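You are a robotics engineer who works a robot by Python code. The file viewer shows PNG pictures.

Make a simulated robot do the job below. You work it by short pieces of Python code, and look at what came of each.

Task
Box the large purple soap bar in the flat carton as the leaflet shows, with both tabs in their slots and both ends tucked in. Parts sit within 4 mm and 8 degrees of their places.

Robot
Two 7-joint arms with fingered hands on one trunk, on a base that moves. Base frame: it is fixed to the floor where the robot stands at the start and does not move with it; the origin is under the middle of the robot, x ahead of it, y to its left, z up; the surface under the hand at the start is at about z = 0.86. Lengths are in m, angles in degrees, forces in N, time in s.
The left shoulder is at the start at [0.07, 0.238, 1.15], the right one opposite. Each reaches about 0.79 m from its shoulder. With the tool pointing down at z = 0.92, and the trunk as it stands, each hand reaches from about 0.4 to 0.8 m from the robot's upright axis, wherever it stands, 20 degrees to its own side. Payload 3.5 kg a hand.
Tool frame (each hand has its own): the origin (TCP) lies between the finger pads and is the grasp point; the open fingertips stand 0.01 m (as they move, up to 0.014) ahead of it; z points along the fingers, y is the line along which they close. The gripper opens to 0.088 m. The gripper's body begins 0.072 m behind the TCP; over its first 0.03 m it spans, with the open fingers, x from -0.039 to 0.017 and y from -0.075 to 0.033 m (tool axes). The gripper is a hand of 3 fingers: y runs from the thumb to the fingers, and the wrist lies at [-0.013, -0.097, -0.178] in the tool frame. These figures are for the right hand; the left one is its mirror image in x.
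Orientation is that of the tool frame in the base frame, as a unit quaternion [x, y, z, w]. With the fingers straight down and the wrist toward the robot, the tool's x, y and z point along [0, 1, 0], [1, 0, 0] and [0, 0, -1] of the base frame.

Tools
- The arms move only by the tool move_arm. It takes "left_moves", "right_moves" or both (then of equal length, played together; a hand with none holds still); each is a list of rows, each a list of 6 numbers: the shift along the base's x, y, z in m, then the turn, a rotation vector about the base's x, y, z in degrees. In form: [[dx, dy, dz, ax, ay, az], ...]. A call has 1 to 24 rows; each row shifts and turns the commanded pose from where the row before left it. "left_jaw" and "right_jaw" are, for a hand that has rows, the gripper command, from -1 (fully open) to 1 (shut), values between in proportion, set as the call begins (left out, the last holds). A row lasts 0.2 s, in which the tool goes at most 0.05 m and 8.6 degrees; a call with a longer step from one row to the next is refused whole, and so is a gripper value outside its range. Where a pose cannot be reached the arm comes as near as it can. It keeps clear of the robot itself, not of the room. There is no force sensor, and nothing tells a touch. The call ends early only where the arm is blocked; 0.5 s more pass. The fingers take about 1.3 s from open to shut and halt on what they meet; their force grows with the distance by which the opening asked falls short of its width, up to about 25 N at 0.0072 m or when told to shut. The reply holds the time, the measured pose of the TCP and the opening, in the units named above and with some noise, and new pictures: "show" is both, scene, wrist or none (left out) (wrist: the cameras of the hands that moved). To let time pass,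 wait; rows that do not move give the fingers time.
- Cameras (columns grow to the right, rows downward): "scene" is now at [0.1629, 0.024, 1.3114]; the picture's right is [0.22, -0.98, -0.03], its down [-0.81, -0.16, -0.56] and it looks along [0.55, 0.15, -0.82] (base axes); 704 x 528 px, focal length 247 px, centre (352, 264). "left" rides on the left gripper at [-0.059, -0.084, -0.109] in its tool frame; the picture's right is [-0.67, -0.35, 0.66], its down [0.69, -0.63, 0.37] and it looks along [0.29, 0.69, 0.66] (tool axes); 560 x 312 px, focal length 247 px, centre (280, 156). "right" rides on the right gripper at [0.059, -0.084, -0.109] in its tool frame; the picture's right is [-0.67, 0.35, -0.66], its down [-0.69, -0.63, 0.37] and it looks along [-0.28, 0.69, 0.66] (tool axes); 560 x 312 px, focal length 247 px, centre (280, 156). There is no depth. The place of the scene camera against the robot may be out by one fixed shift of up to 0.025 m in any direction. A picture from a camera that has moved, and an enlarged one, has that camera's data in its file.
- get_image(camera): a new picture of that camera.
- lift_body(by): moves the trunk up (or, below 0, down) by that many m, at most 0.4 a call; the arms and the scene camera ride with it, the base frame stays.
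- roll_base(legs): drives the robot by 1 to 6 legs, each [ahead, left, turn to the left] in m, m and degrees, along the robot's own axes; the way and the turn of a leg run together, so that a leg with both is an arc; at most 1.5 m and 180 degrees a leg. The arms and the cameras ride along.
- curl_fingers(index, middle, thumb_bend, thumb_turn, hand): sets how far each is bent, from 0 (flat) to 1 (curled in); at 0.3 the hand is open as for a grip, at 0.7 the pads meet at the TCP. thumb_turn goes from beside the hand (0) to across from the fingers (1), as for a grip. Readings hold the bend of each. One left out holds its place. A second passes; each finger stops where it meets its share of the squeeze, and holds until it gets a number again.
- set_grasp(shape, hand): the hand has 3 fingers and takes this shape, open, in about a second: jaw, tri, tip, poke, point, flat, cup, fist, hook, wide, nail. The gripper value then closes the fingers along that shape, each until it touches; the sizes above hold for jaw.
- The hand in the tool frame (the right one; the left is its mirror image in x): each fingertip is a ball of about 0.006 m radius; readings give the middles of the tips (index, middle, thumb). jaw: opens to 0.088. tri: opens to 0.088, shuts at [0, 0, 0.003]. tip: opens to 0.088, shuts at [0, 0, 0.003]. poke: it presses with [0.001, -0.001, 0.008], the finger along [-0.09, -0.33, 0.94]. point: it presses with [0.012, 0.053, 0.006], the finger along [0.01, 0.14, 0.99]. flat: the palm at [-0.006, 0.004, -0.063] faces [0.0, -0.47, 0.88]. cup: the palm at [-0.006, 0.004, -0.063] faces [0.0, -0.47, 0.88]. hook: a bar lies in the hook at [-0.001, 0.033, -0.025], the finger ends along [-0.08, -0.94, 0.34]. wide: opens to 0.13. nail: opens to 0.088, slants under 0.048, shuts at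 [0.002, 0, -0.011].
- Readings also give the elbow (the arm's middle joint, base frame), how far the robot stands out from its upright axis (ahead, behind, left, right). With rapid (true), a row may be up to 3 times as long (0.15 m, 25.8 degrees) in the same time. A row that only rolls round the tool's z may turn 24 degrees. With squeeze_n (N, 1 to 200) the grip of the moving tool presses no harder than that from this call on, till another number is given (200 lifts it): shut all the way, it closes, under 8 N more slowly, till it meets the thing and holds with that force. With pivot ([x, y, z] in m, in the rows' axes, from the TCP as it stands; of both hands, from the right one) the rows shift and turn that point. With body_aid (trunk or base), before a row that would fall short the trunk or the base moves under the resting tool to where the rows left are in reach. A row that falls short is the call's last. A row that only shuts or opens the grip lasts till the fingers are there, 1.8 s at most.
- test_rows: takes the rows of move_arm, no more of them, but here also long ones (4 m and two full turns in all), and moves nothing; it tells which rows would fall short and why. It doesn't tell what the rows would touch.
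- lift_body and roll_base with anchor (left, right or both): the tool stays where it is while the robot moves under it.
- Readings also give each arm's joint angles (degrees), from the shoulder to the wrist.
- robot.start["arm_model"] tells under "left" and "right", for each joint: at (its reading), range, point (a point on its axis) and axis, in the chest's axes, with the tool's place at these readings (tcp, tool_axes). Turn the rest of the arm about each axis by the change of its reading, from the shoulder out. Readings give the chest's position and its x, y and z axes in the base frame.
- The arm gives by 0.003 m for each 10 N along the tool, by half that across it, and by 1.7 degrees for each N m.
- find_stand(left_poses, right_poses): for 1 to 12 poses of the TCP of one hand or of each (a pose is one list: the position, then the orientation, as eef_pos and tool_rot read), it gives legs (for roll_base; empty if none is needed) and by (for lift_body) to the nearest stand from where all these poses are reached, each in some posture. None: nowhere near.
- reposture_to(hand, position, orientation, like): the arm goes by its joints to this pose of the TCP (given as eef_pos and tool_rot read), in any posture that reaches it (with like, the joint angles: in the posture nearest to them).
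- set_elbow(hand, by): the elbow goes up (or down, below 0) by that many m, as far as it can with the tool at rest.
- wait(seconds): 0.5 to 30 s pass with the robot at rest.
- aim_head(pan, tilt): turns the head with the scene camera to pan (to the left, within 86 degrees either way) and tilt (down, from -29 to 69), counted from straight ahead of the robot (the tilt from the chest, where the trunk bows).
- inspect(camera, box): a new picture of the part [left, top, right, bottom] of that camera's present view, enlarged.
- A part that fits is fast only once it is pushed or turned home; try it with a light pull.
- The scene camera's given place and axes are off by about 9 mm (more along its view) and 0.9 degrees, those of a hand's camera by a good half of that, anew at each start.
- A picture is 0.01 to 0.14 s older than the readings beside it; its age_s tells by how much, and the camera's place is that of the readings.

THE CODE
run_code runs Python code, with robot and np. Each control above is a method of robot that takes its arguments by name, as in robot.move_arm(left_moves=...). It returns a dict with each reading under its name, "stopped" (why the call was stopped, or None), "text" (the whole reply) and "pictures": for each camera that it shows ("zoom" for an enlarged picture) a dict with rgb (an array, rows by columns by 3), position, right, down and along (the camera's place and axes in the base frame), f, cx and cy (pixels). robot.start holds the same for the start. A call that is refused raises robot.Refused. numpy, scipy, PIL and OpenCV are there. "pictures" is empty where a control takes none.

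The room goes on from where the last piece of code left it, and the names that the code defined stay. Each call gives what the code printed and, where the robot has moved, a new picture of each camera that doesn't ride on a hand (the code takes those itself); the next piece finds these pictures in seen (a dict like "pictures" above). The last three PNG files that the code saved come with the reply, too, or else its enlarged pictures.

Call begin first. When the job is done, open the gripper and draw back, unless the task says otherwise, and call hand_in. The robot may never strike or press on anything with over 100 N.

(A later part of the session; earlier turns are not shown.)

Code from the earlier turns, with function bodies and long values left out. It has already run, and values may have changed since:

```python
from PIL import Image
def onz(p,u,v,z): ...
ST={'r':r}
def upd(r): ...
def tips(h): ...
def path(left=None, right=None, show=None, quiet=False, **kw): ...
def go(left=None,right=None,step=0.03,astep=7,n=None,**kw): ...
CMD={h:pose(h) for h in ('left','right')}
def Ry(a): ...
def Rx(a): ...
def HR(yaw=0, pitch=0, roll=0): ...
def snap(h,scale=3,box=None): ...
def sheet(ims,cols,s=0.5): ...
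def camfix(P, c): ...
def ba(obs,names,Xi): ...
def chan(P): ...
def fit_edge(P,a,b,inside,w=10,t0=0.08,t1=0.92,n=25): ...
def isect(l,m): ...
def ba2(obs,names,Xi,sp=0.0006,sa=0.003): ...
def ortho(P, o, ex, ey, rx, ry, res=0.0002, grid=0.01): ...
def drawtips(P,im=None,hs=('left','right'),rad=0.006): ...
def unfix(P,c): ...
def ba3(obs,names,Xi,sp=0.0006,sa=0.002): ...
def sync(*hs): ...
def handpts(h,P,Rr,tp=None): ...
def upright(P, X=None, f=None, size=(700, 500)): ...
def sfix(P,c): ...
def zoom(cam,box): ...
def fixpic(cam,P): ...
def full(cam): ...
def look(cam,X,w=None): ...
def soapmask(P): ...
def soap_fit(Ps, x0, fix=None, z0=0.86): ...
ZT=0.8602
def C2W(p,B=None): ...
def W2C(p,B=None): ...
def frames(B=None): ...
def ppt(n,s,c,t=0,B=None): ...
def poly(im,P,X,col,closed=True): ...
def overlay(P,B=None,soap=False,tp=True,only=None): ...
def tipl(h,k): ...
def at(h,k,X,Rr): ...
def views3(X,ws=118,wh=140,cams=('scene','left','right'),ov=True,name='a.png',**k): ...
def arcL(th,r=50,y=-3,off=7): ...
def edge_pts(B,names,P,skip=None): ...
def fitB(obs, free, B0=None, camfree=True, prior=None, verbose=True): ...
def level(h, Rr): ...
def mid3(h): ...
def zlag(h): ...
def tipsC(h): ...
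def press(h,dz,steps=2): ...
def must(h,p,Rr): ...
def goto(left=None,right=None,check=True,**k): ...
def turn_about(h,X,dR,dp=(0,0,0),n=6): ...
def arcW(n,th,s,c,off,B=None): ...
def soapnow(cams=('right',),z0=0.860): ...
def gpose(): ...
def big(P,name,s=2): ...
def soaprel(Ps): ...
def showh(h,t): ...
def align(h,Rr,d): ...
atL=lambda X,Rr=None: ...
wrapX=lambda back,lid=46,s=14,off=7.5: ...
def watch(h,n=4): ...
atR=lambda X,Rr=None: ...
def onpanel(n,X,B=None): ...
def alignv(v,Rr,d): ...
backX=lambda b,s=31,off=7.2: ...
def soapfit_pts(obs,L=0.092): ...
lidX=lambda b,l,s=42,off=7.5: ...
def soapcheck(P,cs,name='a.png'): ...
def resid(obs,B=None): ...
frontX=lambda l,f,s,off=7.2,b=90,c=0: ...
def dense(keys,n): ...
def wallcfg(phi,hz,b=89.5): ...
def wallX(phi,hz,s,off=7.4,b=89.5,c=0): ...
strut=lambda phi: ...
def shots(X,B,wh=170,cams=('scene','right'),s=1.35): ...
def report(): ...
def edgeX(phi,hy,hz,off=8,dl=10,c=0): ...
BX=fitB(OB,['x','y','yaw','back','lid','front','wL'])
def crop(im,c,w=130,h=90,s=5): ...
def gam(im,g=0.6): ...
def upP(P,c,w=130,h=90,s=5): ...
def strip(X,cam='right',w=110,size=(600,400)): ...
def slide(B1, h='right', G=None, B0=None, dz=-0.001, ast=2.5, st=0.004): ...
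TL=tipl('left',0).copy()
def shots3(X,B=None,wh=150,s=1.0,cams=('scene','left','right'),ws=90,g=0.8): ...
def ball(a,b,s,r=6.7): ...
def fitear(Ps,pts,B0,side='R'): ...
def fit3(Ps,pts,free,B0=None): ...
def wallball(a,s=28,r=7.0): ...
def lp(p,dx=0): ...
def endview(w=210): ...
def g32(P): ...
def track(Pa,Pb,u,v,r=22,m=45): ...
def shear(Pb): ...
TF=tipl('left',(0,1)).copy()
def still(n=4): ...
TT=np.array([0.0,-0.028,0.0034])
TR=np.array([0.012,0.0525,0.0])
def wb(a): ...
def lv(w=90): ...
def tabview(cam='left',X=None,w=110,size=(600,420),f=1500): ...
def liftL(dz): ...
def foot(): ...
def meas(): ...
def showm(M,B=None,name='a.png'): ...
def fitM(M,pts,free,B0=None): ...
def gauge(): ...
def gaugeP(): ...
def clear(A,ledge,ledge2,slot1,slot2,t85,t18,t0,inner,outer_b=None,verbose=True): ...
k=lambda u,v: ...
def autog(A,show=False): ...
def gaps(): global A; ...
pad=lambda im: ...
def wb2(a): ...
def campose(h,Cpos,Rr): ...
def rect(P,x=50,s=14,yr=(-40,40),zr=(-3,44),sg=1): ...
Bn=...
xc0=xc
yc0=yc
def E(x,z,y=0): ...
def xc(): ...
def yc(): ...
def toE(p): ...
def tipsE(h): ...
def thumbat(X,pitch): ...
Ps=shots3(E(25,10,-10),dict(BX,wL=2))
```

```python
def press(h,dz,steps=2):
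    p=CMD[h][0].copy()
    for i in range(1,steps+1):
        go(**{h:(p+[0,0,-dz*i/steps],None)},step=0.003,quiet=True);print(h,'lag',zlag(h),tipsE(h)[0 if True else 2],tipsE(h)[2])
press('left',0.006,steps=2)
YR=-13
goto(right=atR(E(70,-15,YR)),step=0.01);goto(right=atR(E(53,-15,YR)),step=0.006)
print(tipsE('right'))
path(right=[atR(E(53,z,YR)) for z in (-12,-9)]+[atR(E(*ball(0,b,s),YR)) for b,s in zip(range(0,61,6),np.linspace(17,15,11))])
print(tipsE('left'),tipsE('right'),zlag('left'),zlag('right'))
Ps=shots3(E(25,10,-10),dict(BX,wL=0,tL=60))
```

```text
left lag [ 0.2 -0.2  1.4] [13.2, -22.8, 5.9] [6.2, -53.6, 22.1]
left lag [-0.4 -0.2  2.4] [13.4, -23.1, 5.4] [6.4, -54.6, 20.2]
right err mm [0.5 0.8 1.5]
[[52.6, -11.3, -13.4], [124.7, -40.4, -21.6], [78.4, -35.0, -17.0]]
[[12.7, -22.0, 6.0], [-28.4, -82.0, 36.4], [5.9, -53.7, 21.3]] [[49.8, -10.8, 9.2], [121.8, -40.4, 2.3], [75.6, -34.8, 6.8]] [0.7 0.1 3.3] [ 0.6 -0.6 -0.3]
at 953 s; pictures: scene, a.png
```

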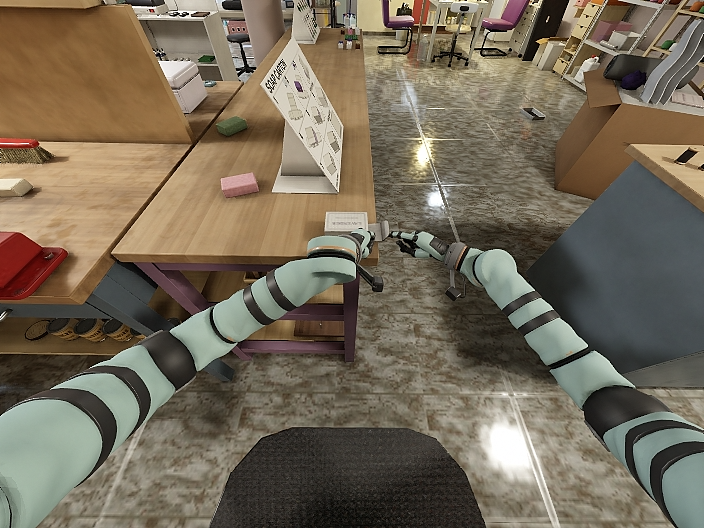

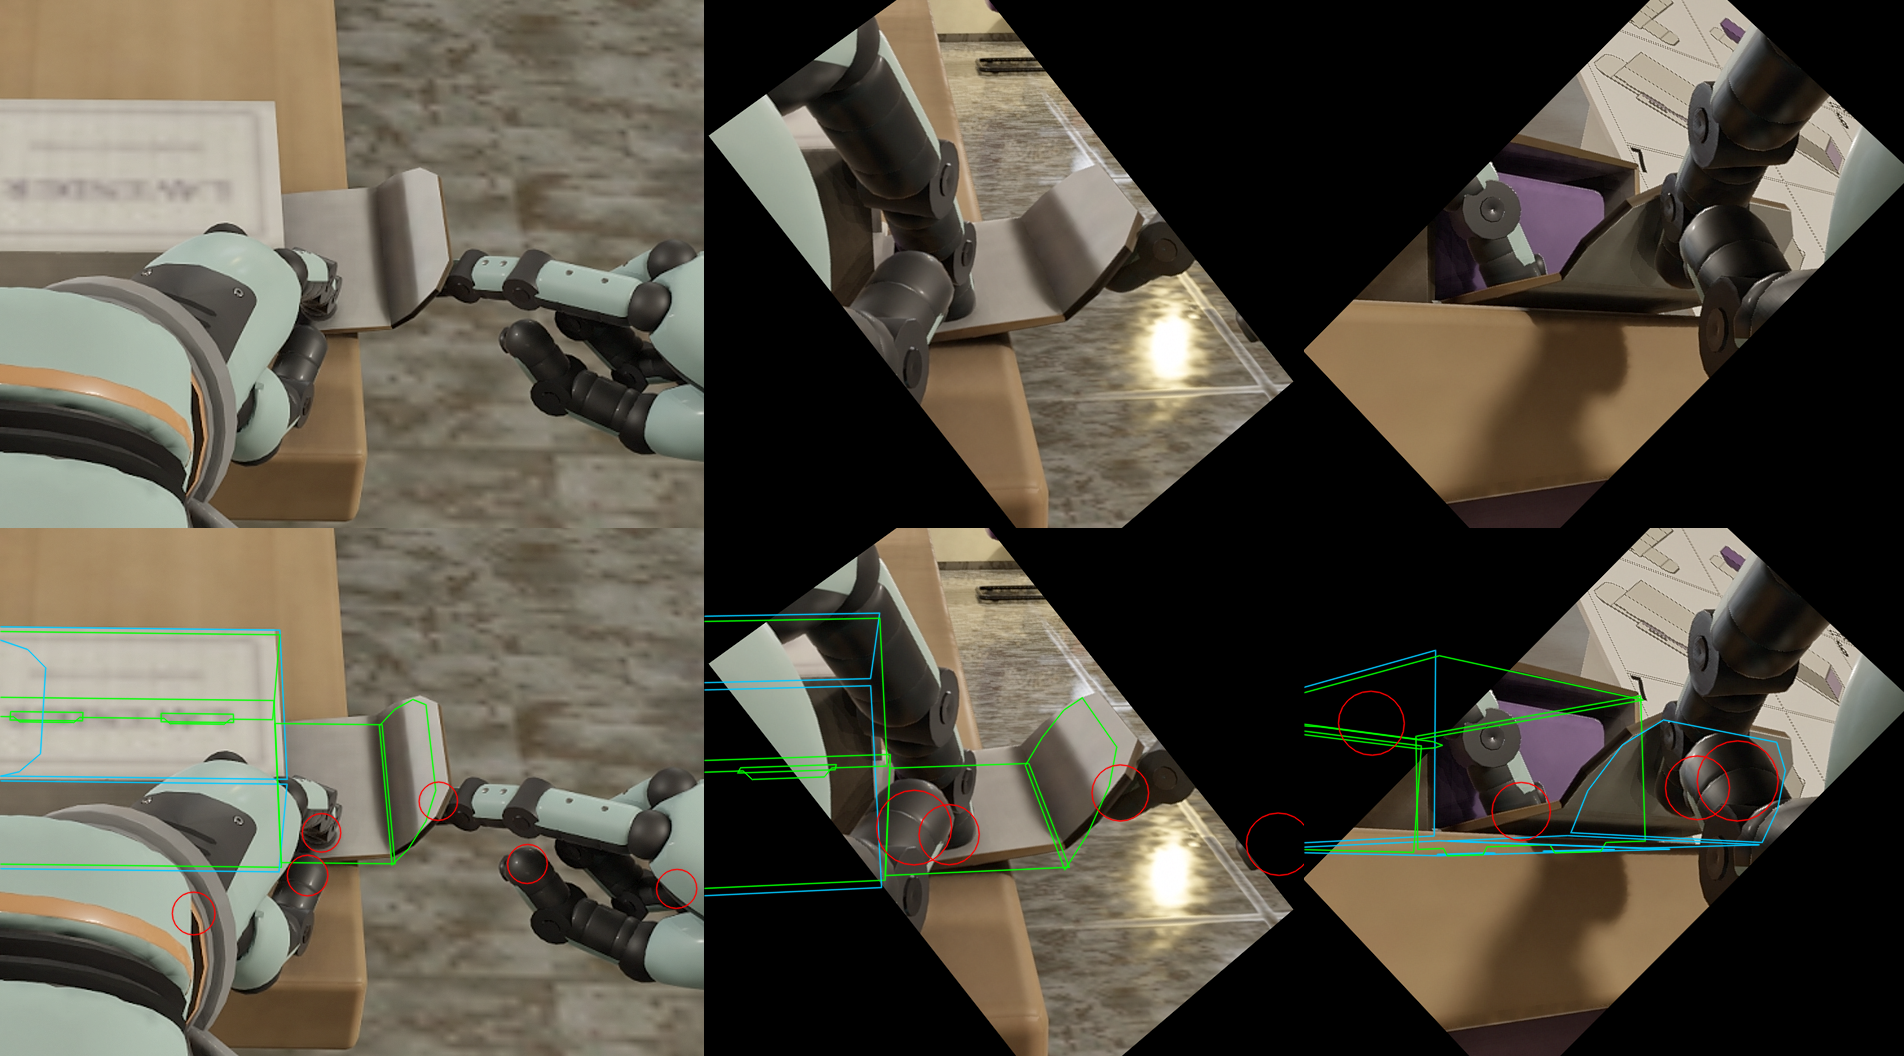

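```python
press('left',0.002,steps=1)
Bq=fit3(Ps,{'scene':[('tL',0,31,-1,391,328),('tL',24,-19,1,434,175),('tL',24,19,1,446,262)],'left':[('tL',0,31,-1,1064,321),('tL',24,19,1,1138,213)],'right':[('tL',0,31,-1,1563,281)]},['wL','tL'],dict(BX,wL=7,tL=45))
path(right=[atR(E(*ball(3,b,14.5),YR)) for b in range(63,112,6)])
print(tipsE('left'),tipsE('right'),zlag('left'),zlag('right'))
Ps=shots3(E(25,10,-10),dict(BX,wL=3,tL=110))
```

```text
left lag [1. 1. 5.] [12.2, -22.0, 6.6] [5.0, -53.4, 21.0]
{'x': 0.0226, 'y': -0.1544, 'yaw': 90.5, 'back': 89.3, 'lid': 90.7, 'front': 87.5, 'wR': 95.2, 'tR': 88.0, 'wL': 7.9, 'tL': 35.6} cam [ 0.  -1.8  0.1 -0.2 -0.9 -0.2  0.4 -0.5  0.3] rms 2.06 max 7.3
[[12.9, -22.8, 5.3], [-29.5, -81.5, 36.0], [4.8, -53.1, 20.9]] [[35.3, -13.2, 22.0], [108.6, -42.4, 10.2], [62.3, -37.0, 14.8]] [1.2 1.2 4.9] [-1.5 -0.4 -0.5]
at 956 s; pictures: scene, a.png
```

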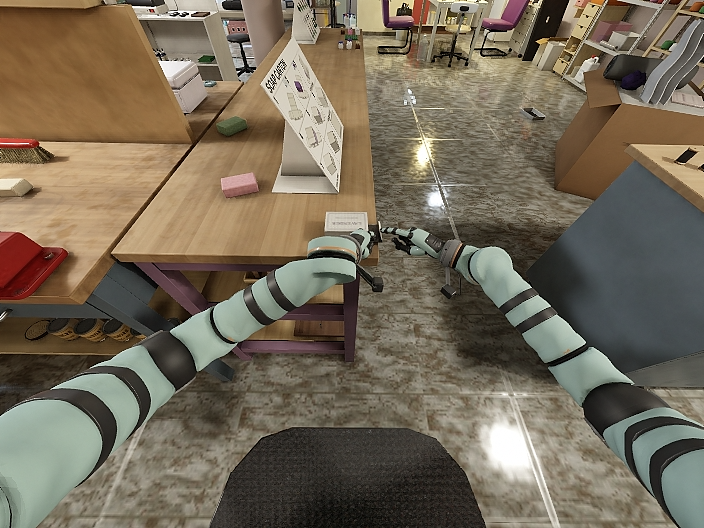

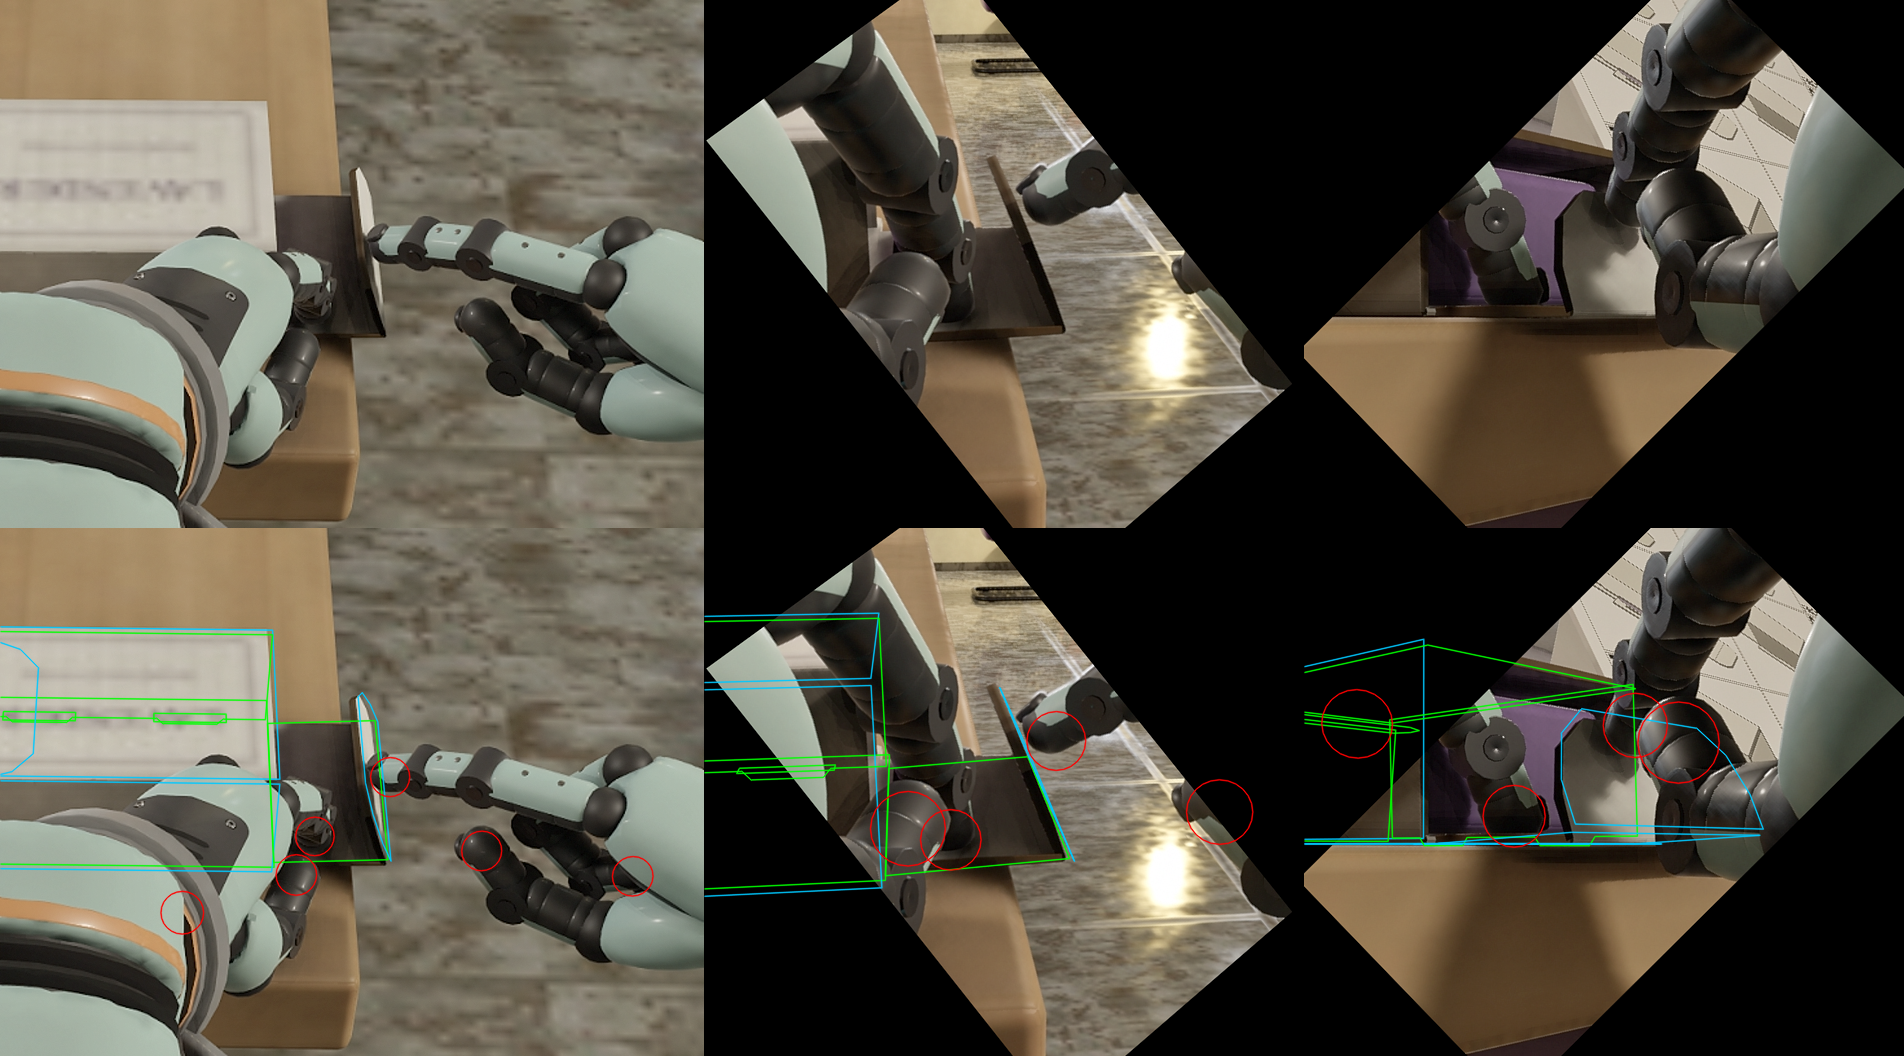

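```python
path(right=[atR(E(*ball(0,b,s),YR)) for b,s in ((116,14.5),(120,14),(124,14),(128,14),(132,14),(135,14))])
print(tipsE('left')[0],tipsE('right')[0],zlag('left'),zlag('right'),tipl('right',0))
Ps=shots3(E(25,10,-10),dict(BX,wL=0,tL=135))
```

```text
[12.0, -22.5, 6.2] [31.9, -10.8, 13.7] [1.3 0.9 5. ] [ 0.9  0.  -0.7] [0.0105 0.0512 0.0005]
at 958 s; pictures: scene, a.png
```

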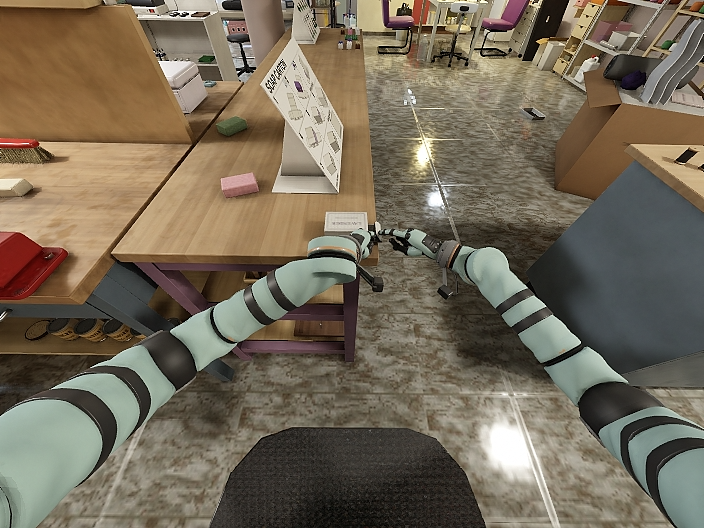

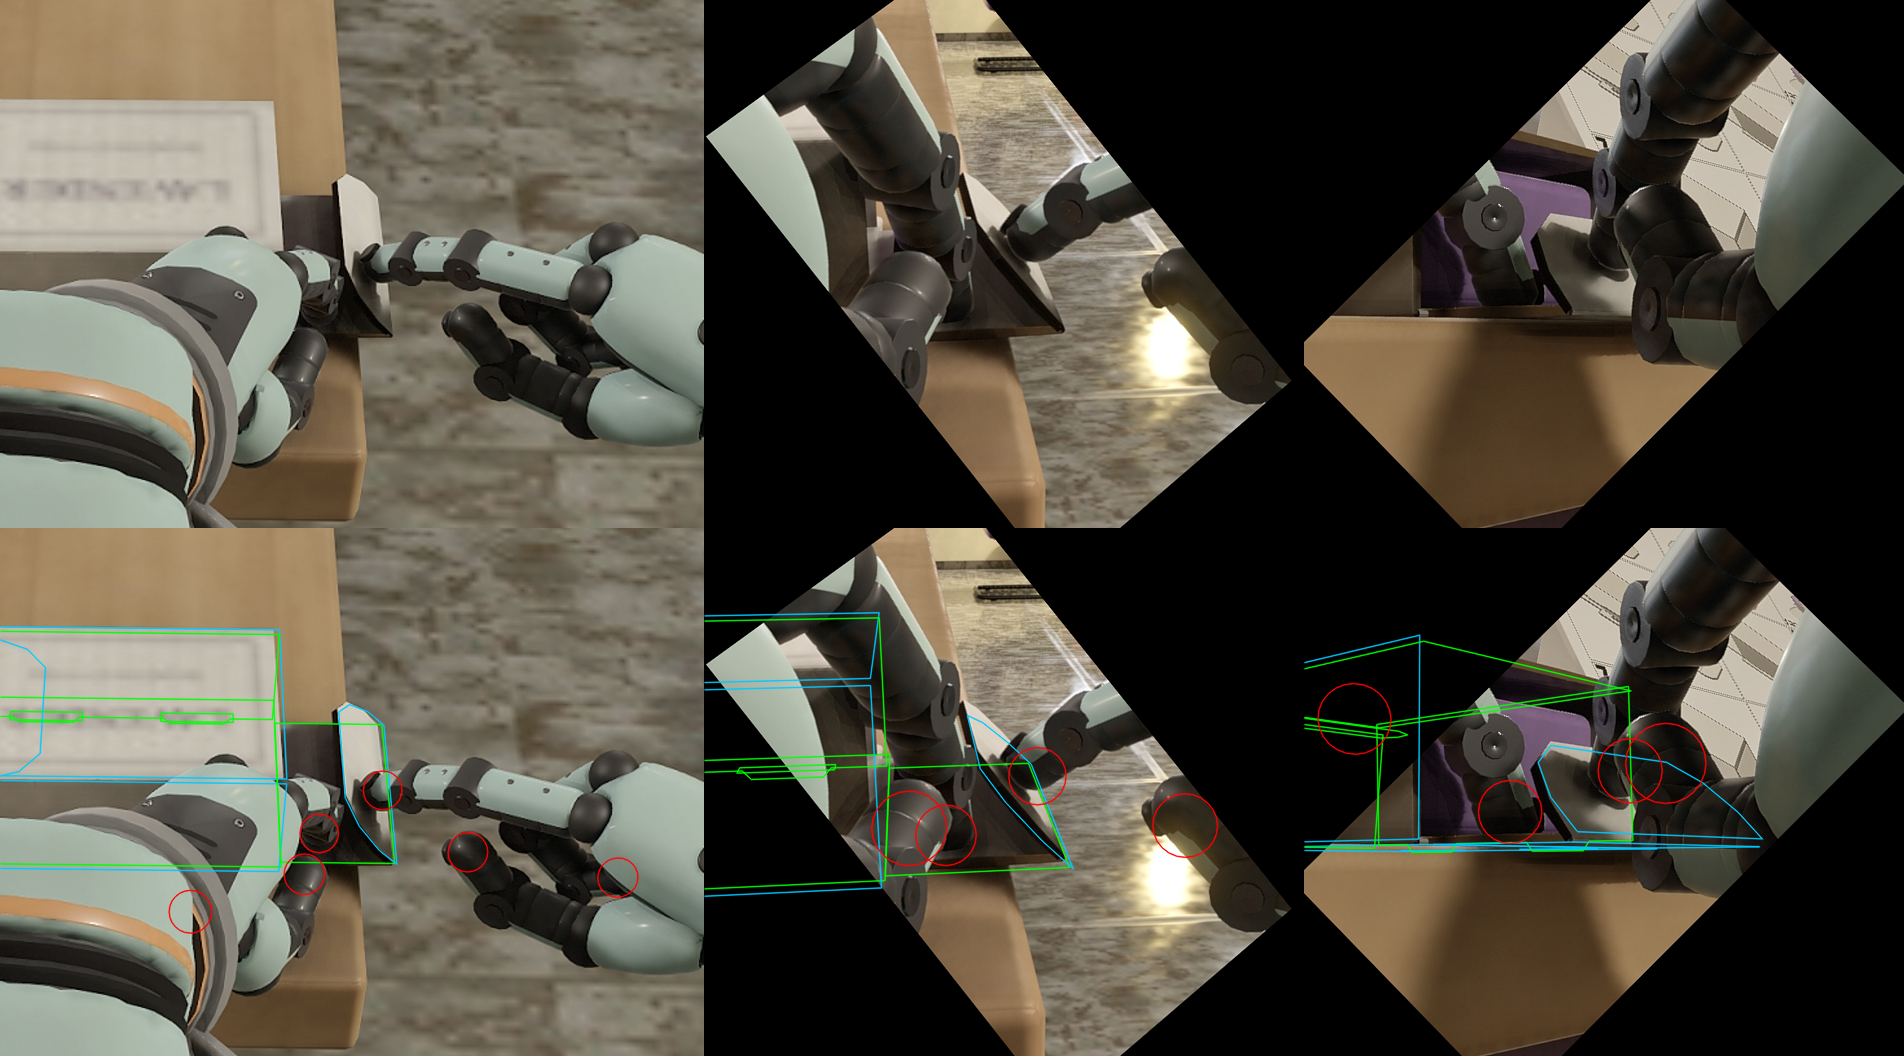

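```python
path(right=[atR(E(*ball(0,b,14.3),YR)) for b in (138,140,140)])
print(tipsE('right')[0])
Ps=shots3(E(25,10,-10),dict(BX,wL=0,tL=137));Image.open('a.png').crop((0,528,1904,1056)).save('b.png')
path(right=[atR(E(x,z,YR)) for x,z in [(32,15),(36,14),(40,12.5),(44,11),(48,9),(53,7),(58,5),(64,5)]])
robot.wait(seconds=1)
print(tipsE('left')[0],tipsE('right')[0],zlag('left'),zlag('right'))
Ps=shots3(E(25,10,-10),dict(BX,tL=88,wL=0))
```

```text
[28.6, -14.6, 15.6]
[11.0, -22.2, 5.2] [64.0, -13.0, 5.2] [1.  0.8 5. ] [-0.3 -0.  -0.2]
at 962 s; pictures: scene, b.png, a.png
```

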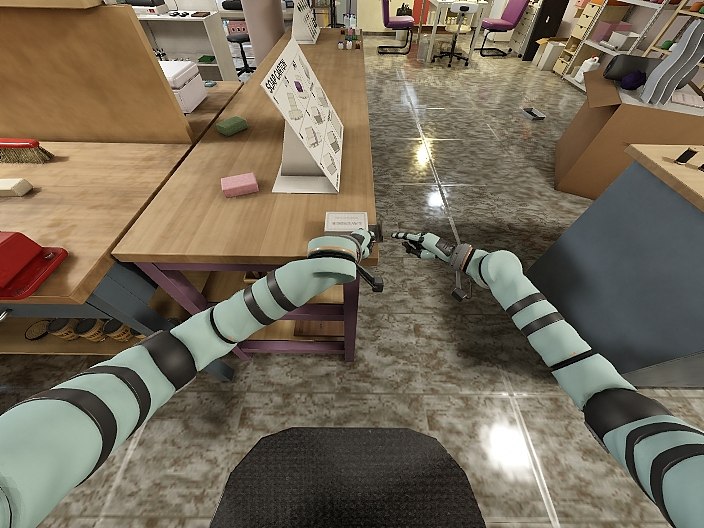

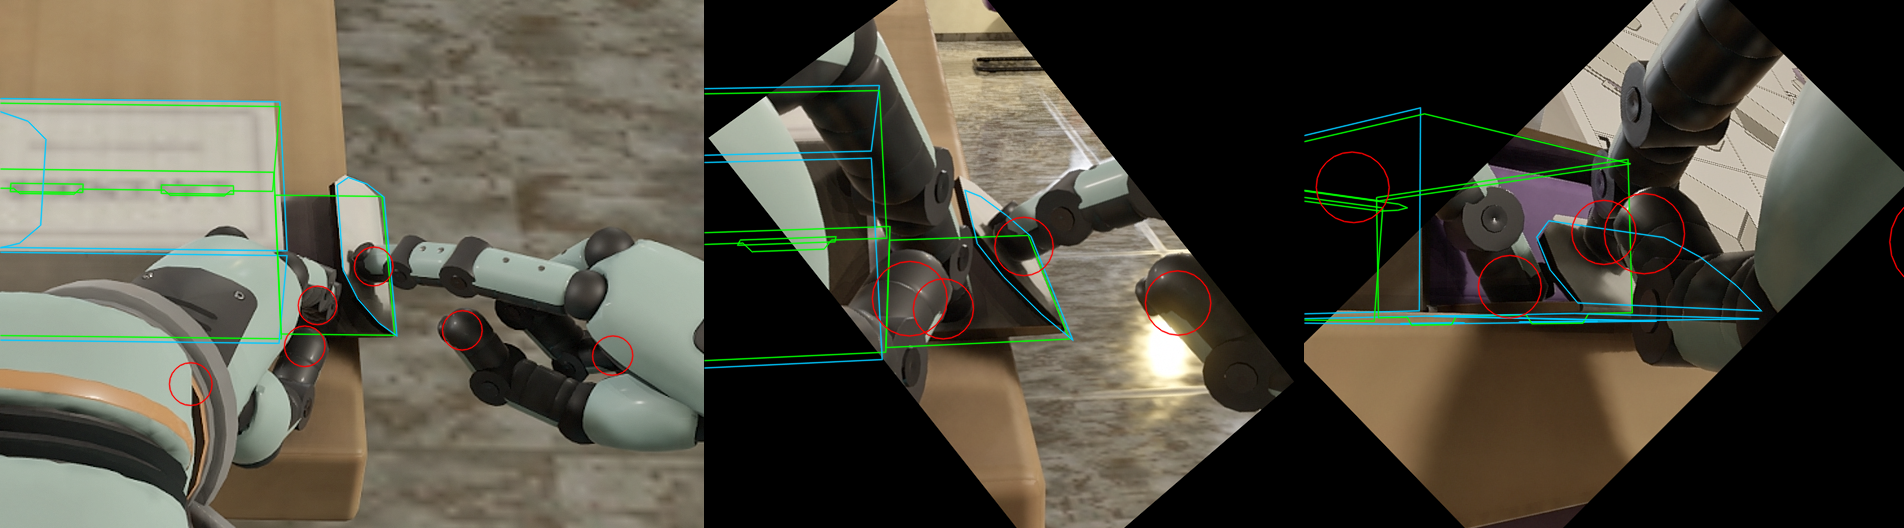

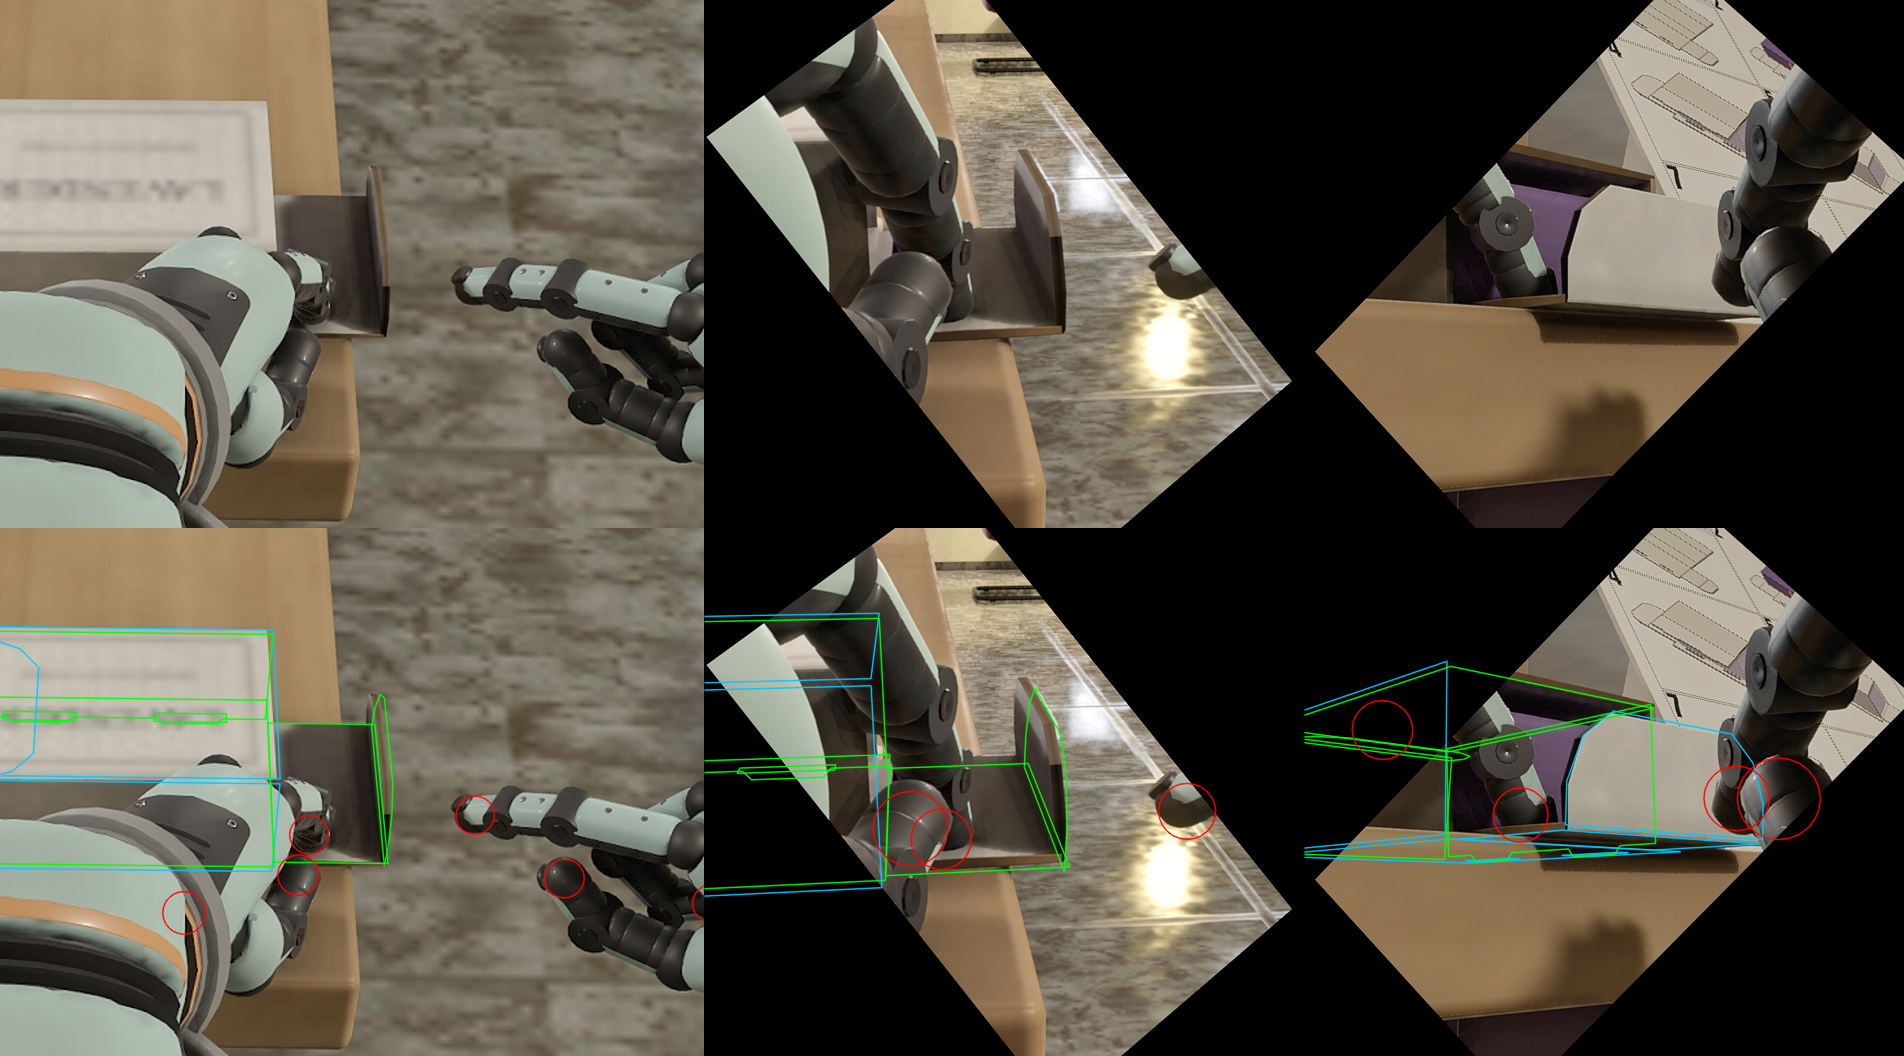

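```python
path(left=[atL(E(x,z,y)) for x,z,y in [(13.7,4,-23),(13.5,7,-23),(13,10,-23),(12.5,13,-23.5),(12,16,-24),(12,19,-25),(12,22,-27),(12,26,-31),(12,32,-36),(12,40,-42),(12,50,-46),(12,65,-48),(12,80,-48)]],quiet=True)
print(tipsE('left')[0])
goto(left=(E(-40,120,-10),HR(-60,10)))
upd(robot.set_grasp(shape='jaw',hand='left'))
go(left=(None,None),n=6,left_jaw=0.0,quiet=True)
print(ST['r']['left_fingertips'],TT,TF)
RL=HR(BX['yaw']-180,10)
goto(left=(E(10,78,0)-RL.apply(TF),RL));print(tipsE('left'))
RR=HR(60,50);YR=-4
goto(right=atR(E(58,5,YR)),step=0.008);print(tipsE('right'))
BX.update(wL=25,tL=90)
Ps=shots3(E(10,25,-10))
```

```text
[9.3, -46.9, 80.3]
left err mm [-0.3 -0.1 -1.5]
[[-0.0051, 0.0275, 0.0025], [0.009, 0.0274, 0.0028], [-0.0002, -0.0286, 0.0034]] [ 0.     -0.028   0.0034] [0.0025 0.0269 0.0033]
left err mm [-1.4 -0.9 -0.5]
[[11.3, -9.0, 78.4], [11.3, 5.1, 78.0], [-43.8, -4.1, 67.6]]
[[58.7, -4.3, 5.9], [132.6, -24.7, -9.4], [86.5, -24.1, -1.2]]
at 976 s; pictures: scene, a.png
```

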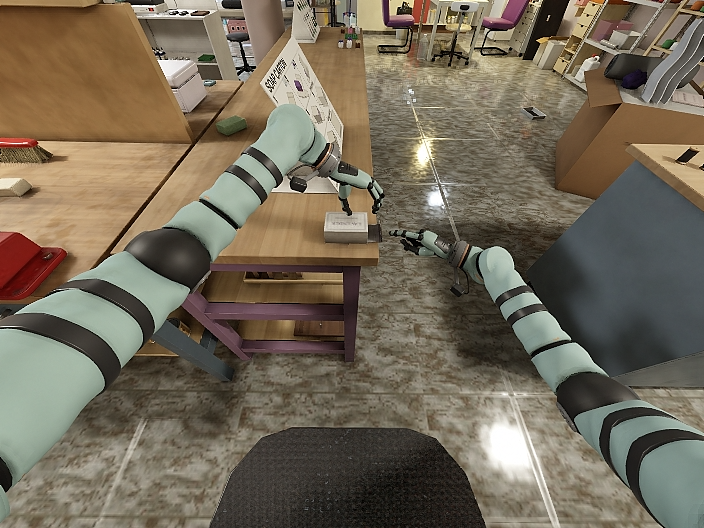

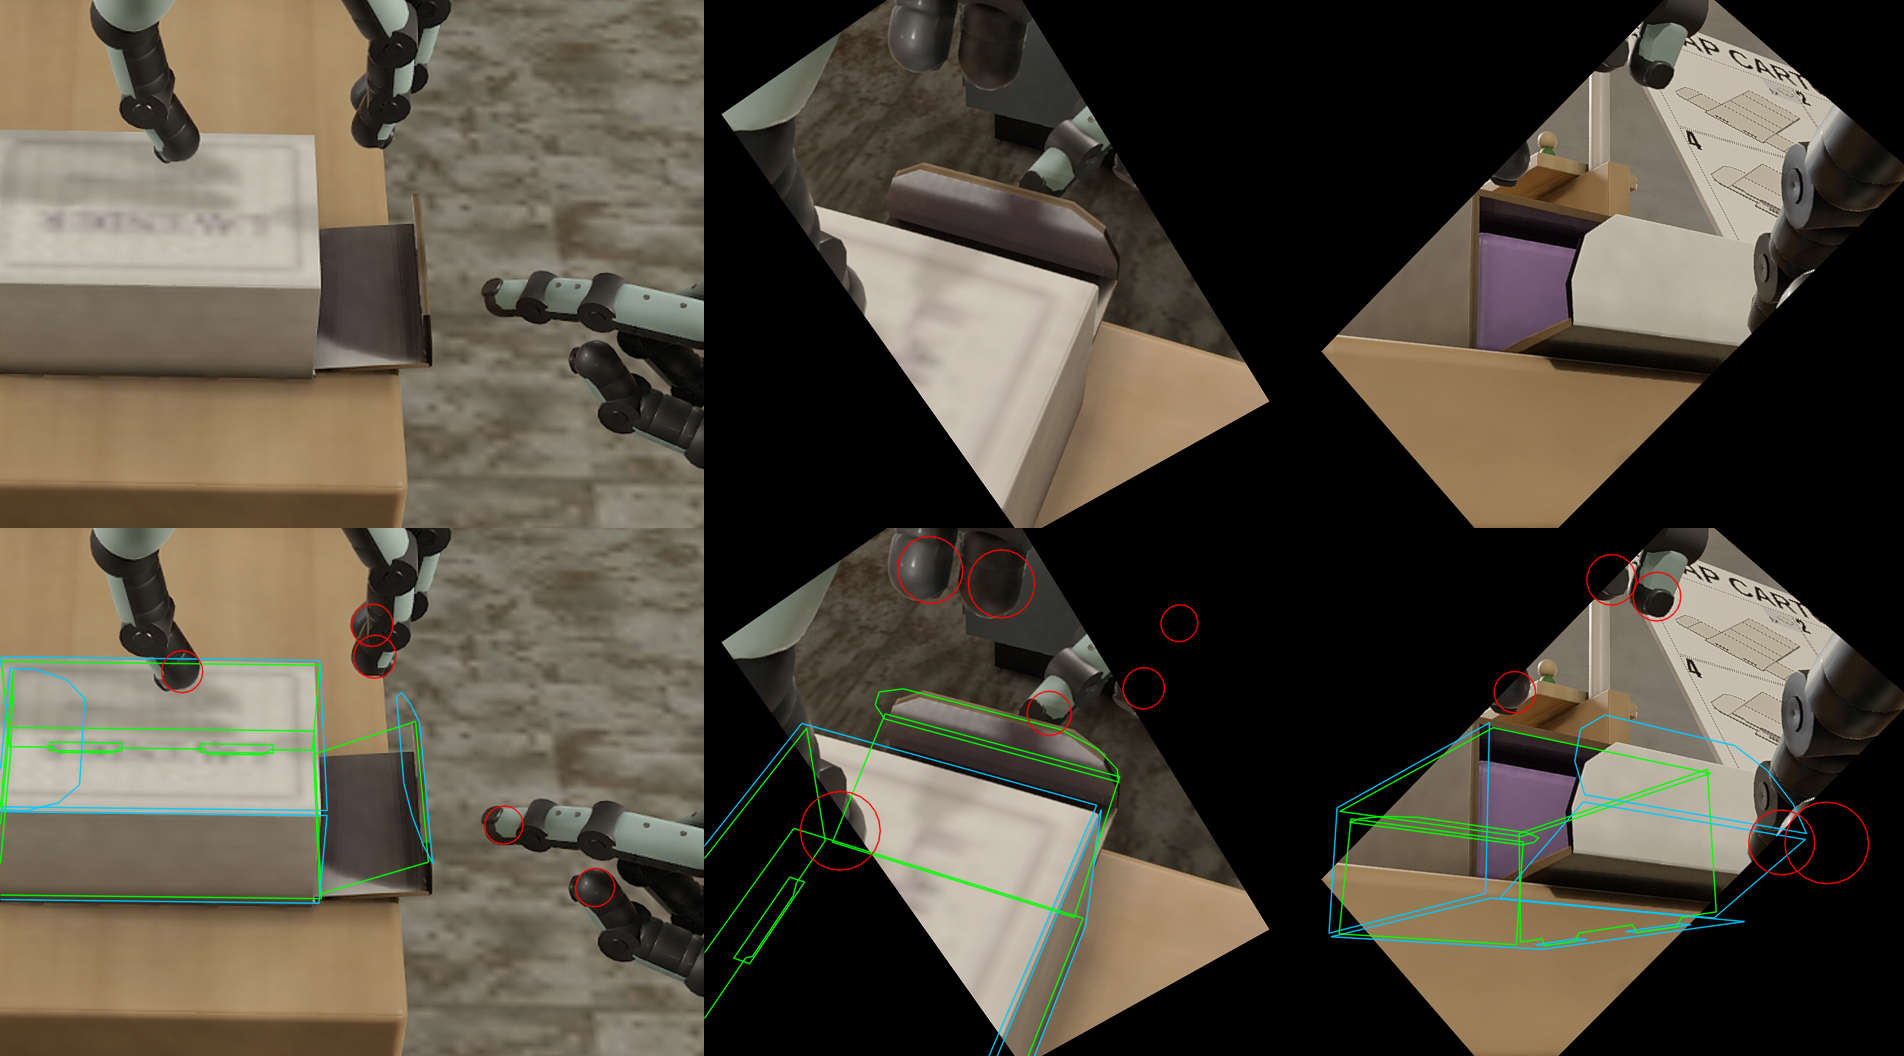

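```python
Bn=fit3(Ps,{'scene':[('lid',66.7,-50,-1,314,135),('lid',-1,-50,-1,321,289),('back',0,-50,-1,313,376),('tL',0,31,-1,431,365),('tL',24,-19,-1,418,194)],
 'left':[('lid',-1,-50,-1,1098,287),('tL',24,-19,-1,922,162),('tL',24,19,-1,1074,202)],
 'right':[('lid',-1,-50,-1,1473,195),('tL',24,19,-1,1616,215),('tL',0,31,-1,1572,322)]},['x','y','yaw','wL','tL'])
BX.update(Bn)
XT=E(11-55.5,50,0)
goto(left=thumbat(XT,10),step=0.006);print(tipsE('left'))
press('left',0.0062,steps=2)
XTc=CMD['left'][0]+CMD['left'][1].apply(TT)
RR=HR(60,53)
goto(right=atR(E(58,-16,YR)),step=0.008)
goto(right=atR(E(37.5,-11,YR)),step=0.005);print(tipsE('right'))
path(right=[atR(E(x,z,YR)) for x,z in [(37.3,-7),(37,-4),(36.7,-1),(36,2),(35,5),(33,7.5),(31,9.5),(29,11)]])
print(tipsE('right'),zlag('right'),tipsE('left'),zlag('left'))
Ps=shots3(E(20,20,-10),dict(BX,wL=36))
```

```text
{'x': 0.0211, 'y': -0.1519, 'yaw': 90.2, 'back': 89.3, 'lid': 90.7, 'front': 87.5, 'wR': 95.2, 'tR': 88.0, 'wL': 7.2, 'tL': 90.9} cam [ 0.1  0.4  0.1 -1.5 -0.1 -0.1  0.6 -0.3  0.3] rms 1.52 max 5.8
[[9.8, -4.5, 59.9], [9.6, 9.6, 59.5], [-45.4, 0.1, 49.3]]
left lag [0.7 0.  1.6] [10.0, -4.2, 59.0] [-45.1, 0.3, 48.4]
left lag [-0.2 -0.   4.4] [10.1, -5.1, 58.6] [-45.8, 0.1, 48.3]
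right err mm [ 0.8 -0.2 -1.6]
[[37.2, -4.1, -10.3], [110.4, -23.3, -29.8], [64.8, -23.4, -19.3]]
[[29.8, -3.8, 10.5], [102.2, -24.4, -8.1], [56.7, -24.6, 2.5]] [-0.8  0.3 -0.2] [[9.4, -4.7, 58.8], [9.3, 9.4, 58.5], [-46.2, 0.1, 49.1]] [0.3 0.6 4.7]
at 988 s; pictures: scene, a.png
```

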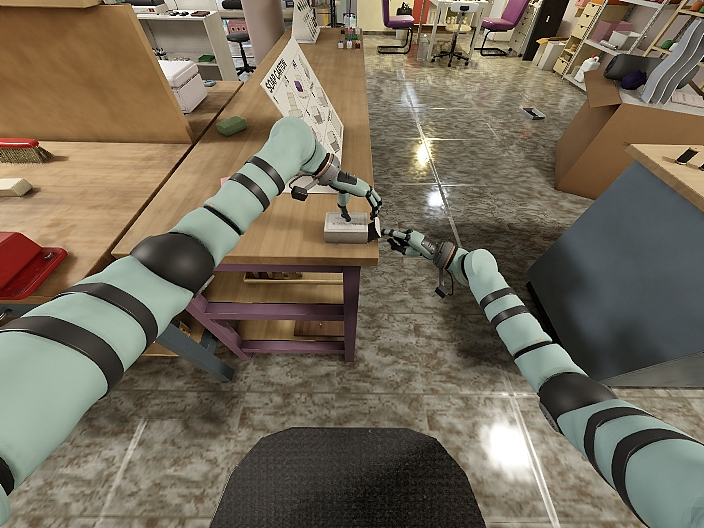

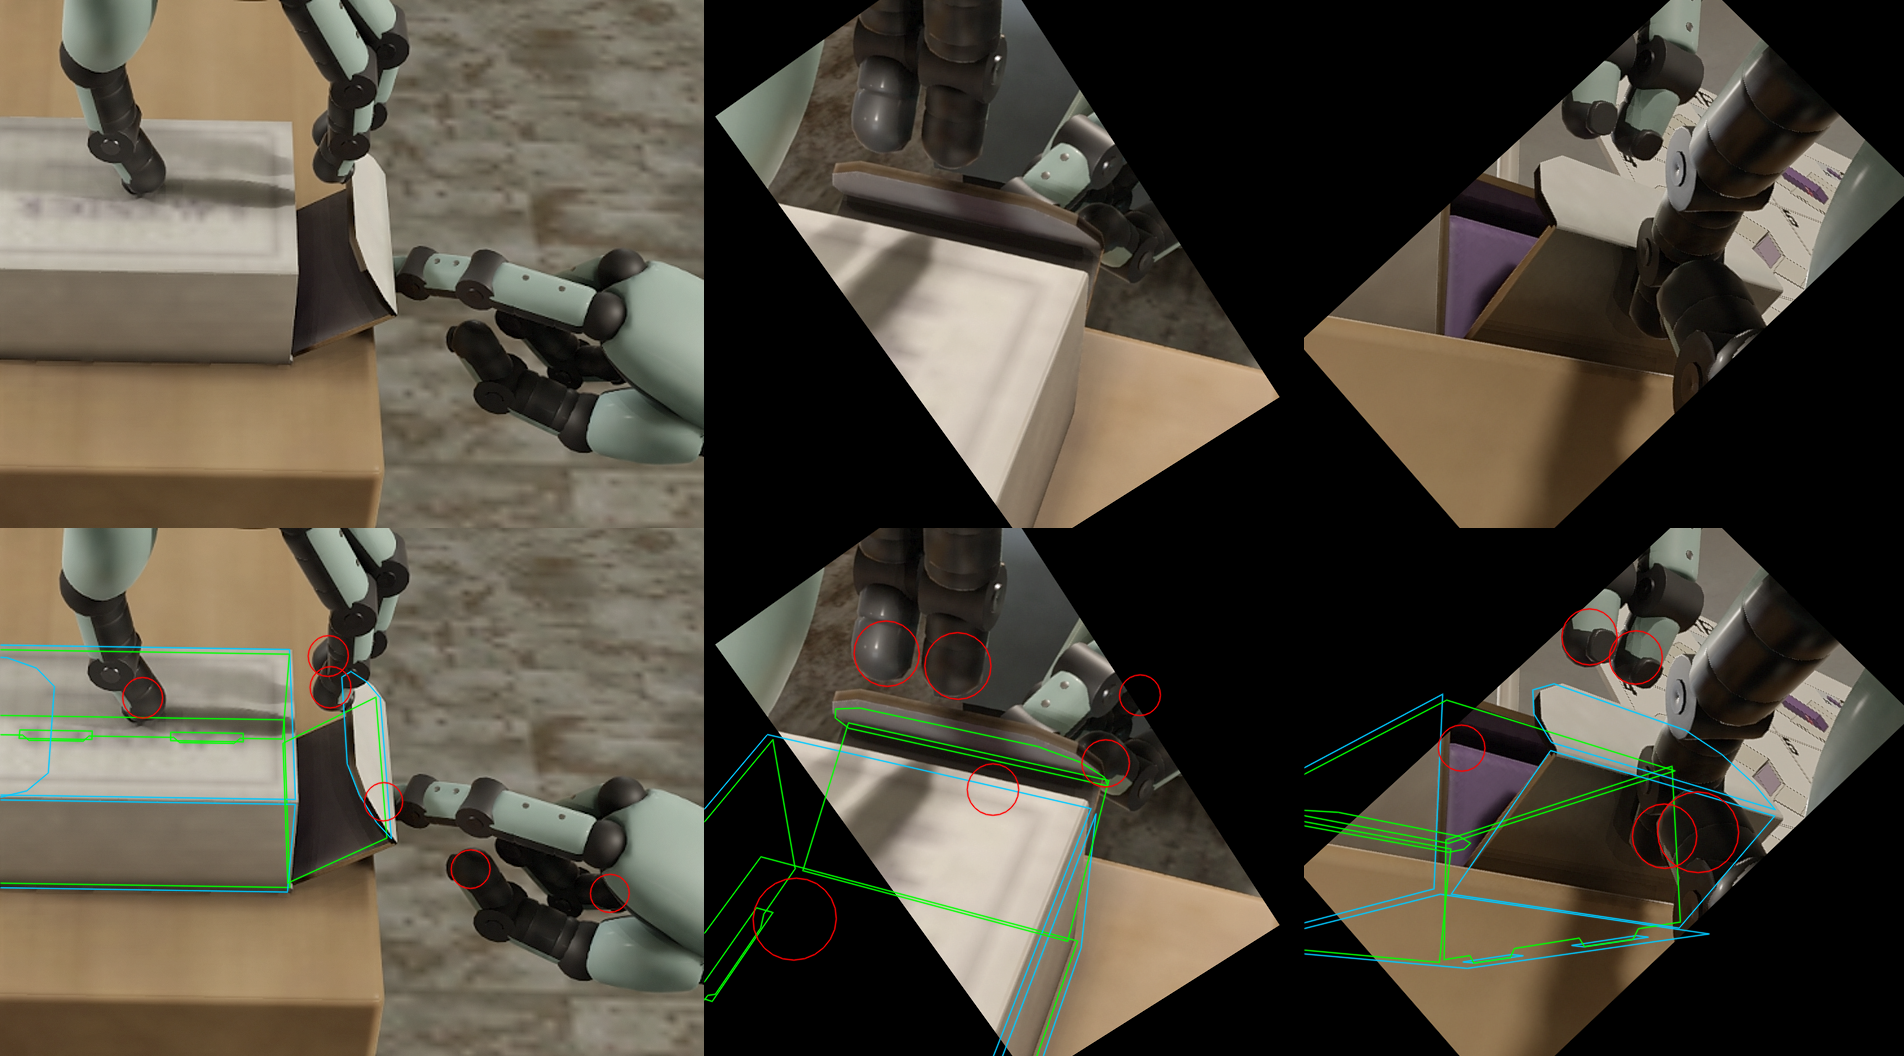

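```python
path(right=[wb(a) for a in (38,41,44,46)],quiet=True)
print(tipsE('right')[0])
path(left=[lp(p,dx) for p,dx in ((8,0),(5,0),(2,0),(0,0),(-2,0),(-4,-0.2),(-5.5,-0.4),(-7,-0.5))],quiet=True)
print(tipsE('right'),zlag('right'),tipsE('left'),zlag('left'))
Ps=shots3(E(12,30,-10),dict(BX,wL=47,tL=112),ws=70,wh=120)
```

```text
[26.6, -5.1, 14.3]
[[30.3, -5.1, 9.5], [102.5, -24.3, -7.1], [56.9, -24.5, 3.6]] [-0.6 -3.5 -1.9] [[10.8, -3.7, 40.9], [11.3, 10.9, 39.6], [-43.6, -0.1, 48.5]] [ 0.8 -1.5  3.8]
at 991 s; pictures: scene, a.png
```

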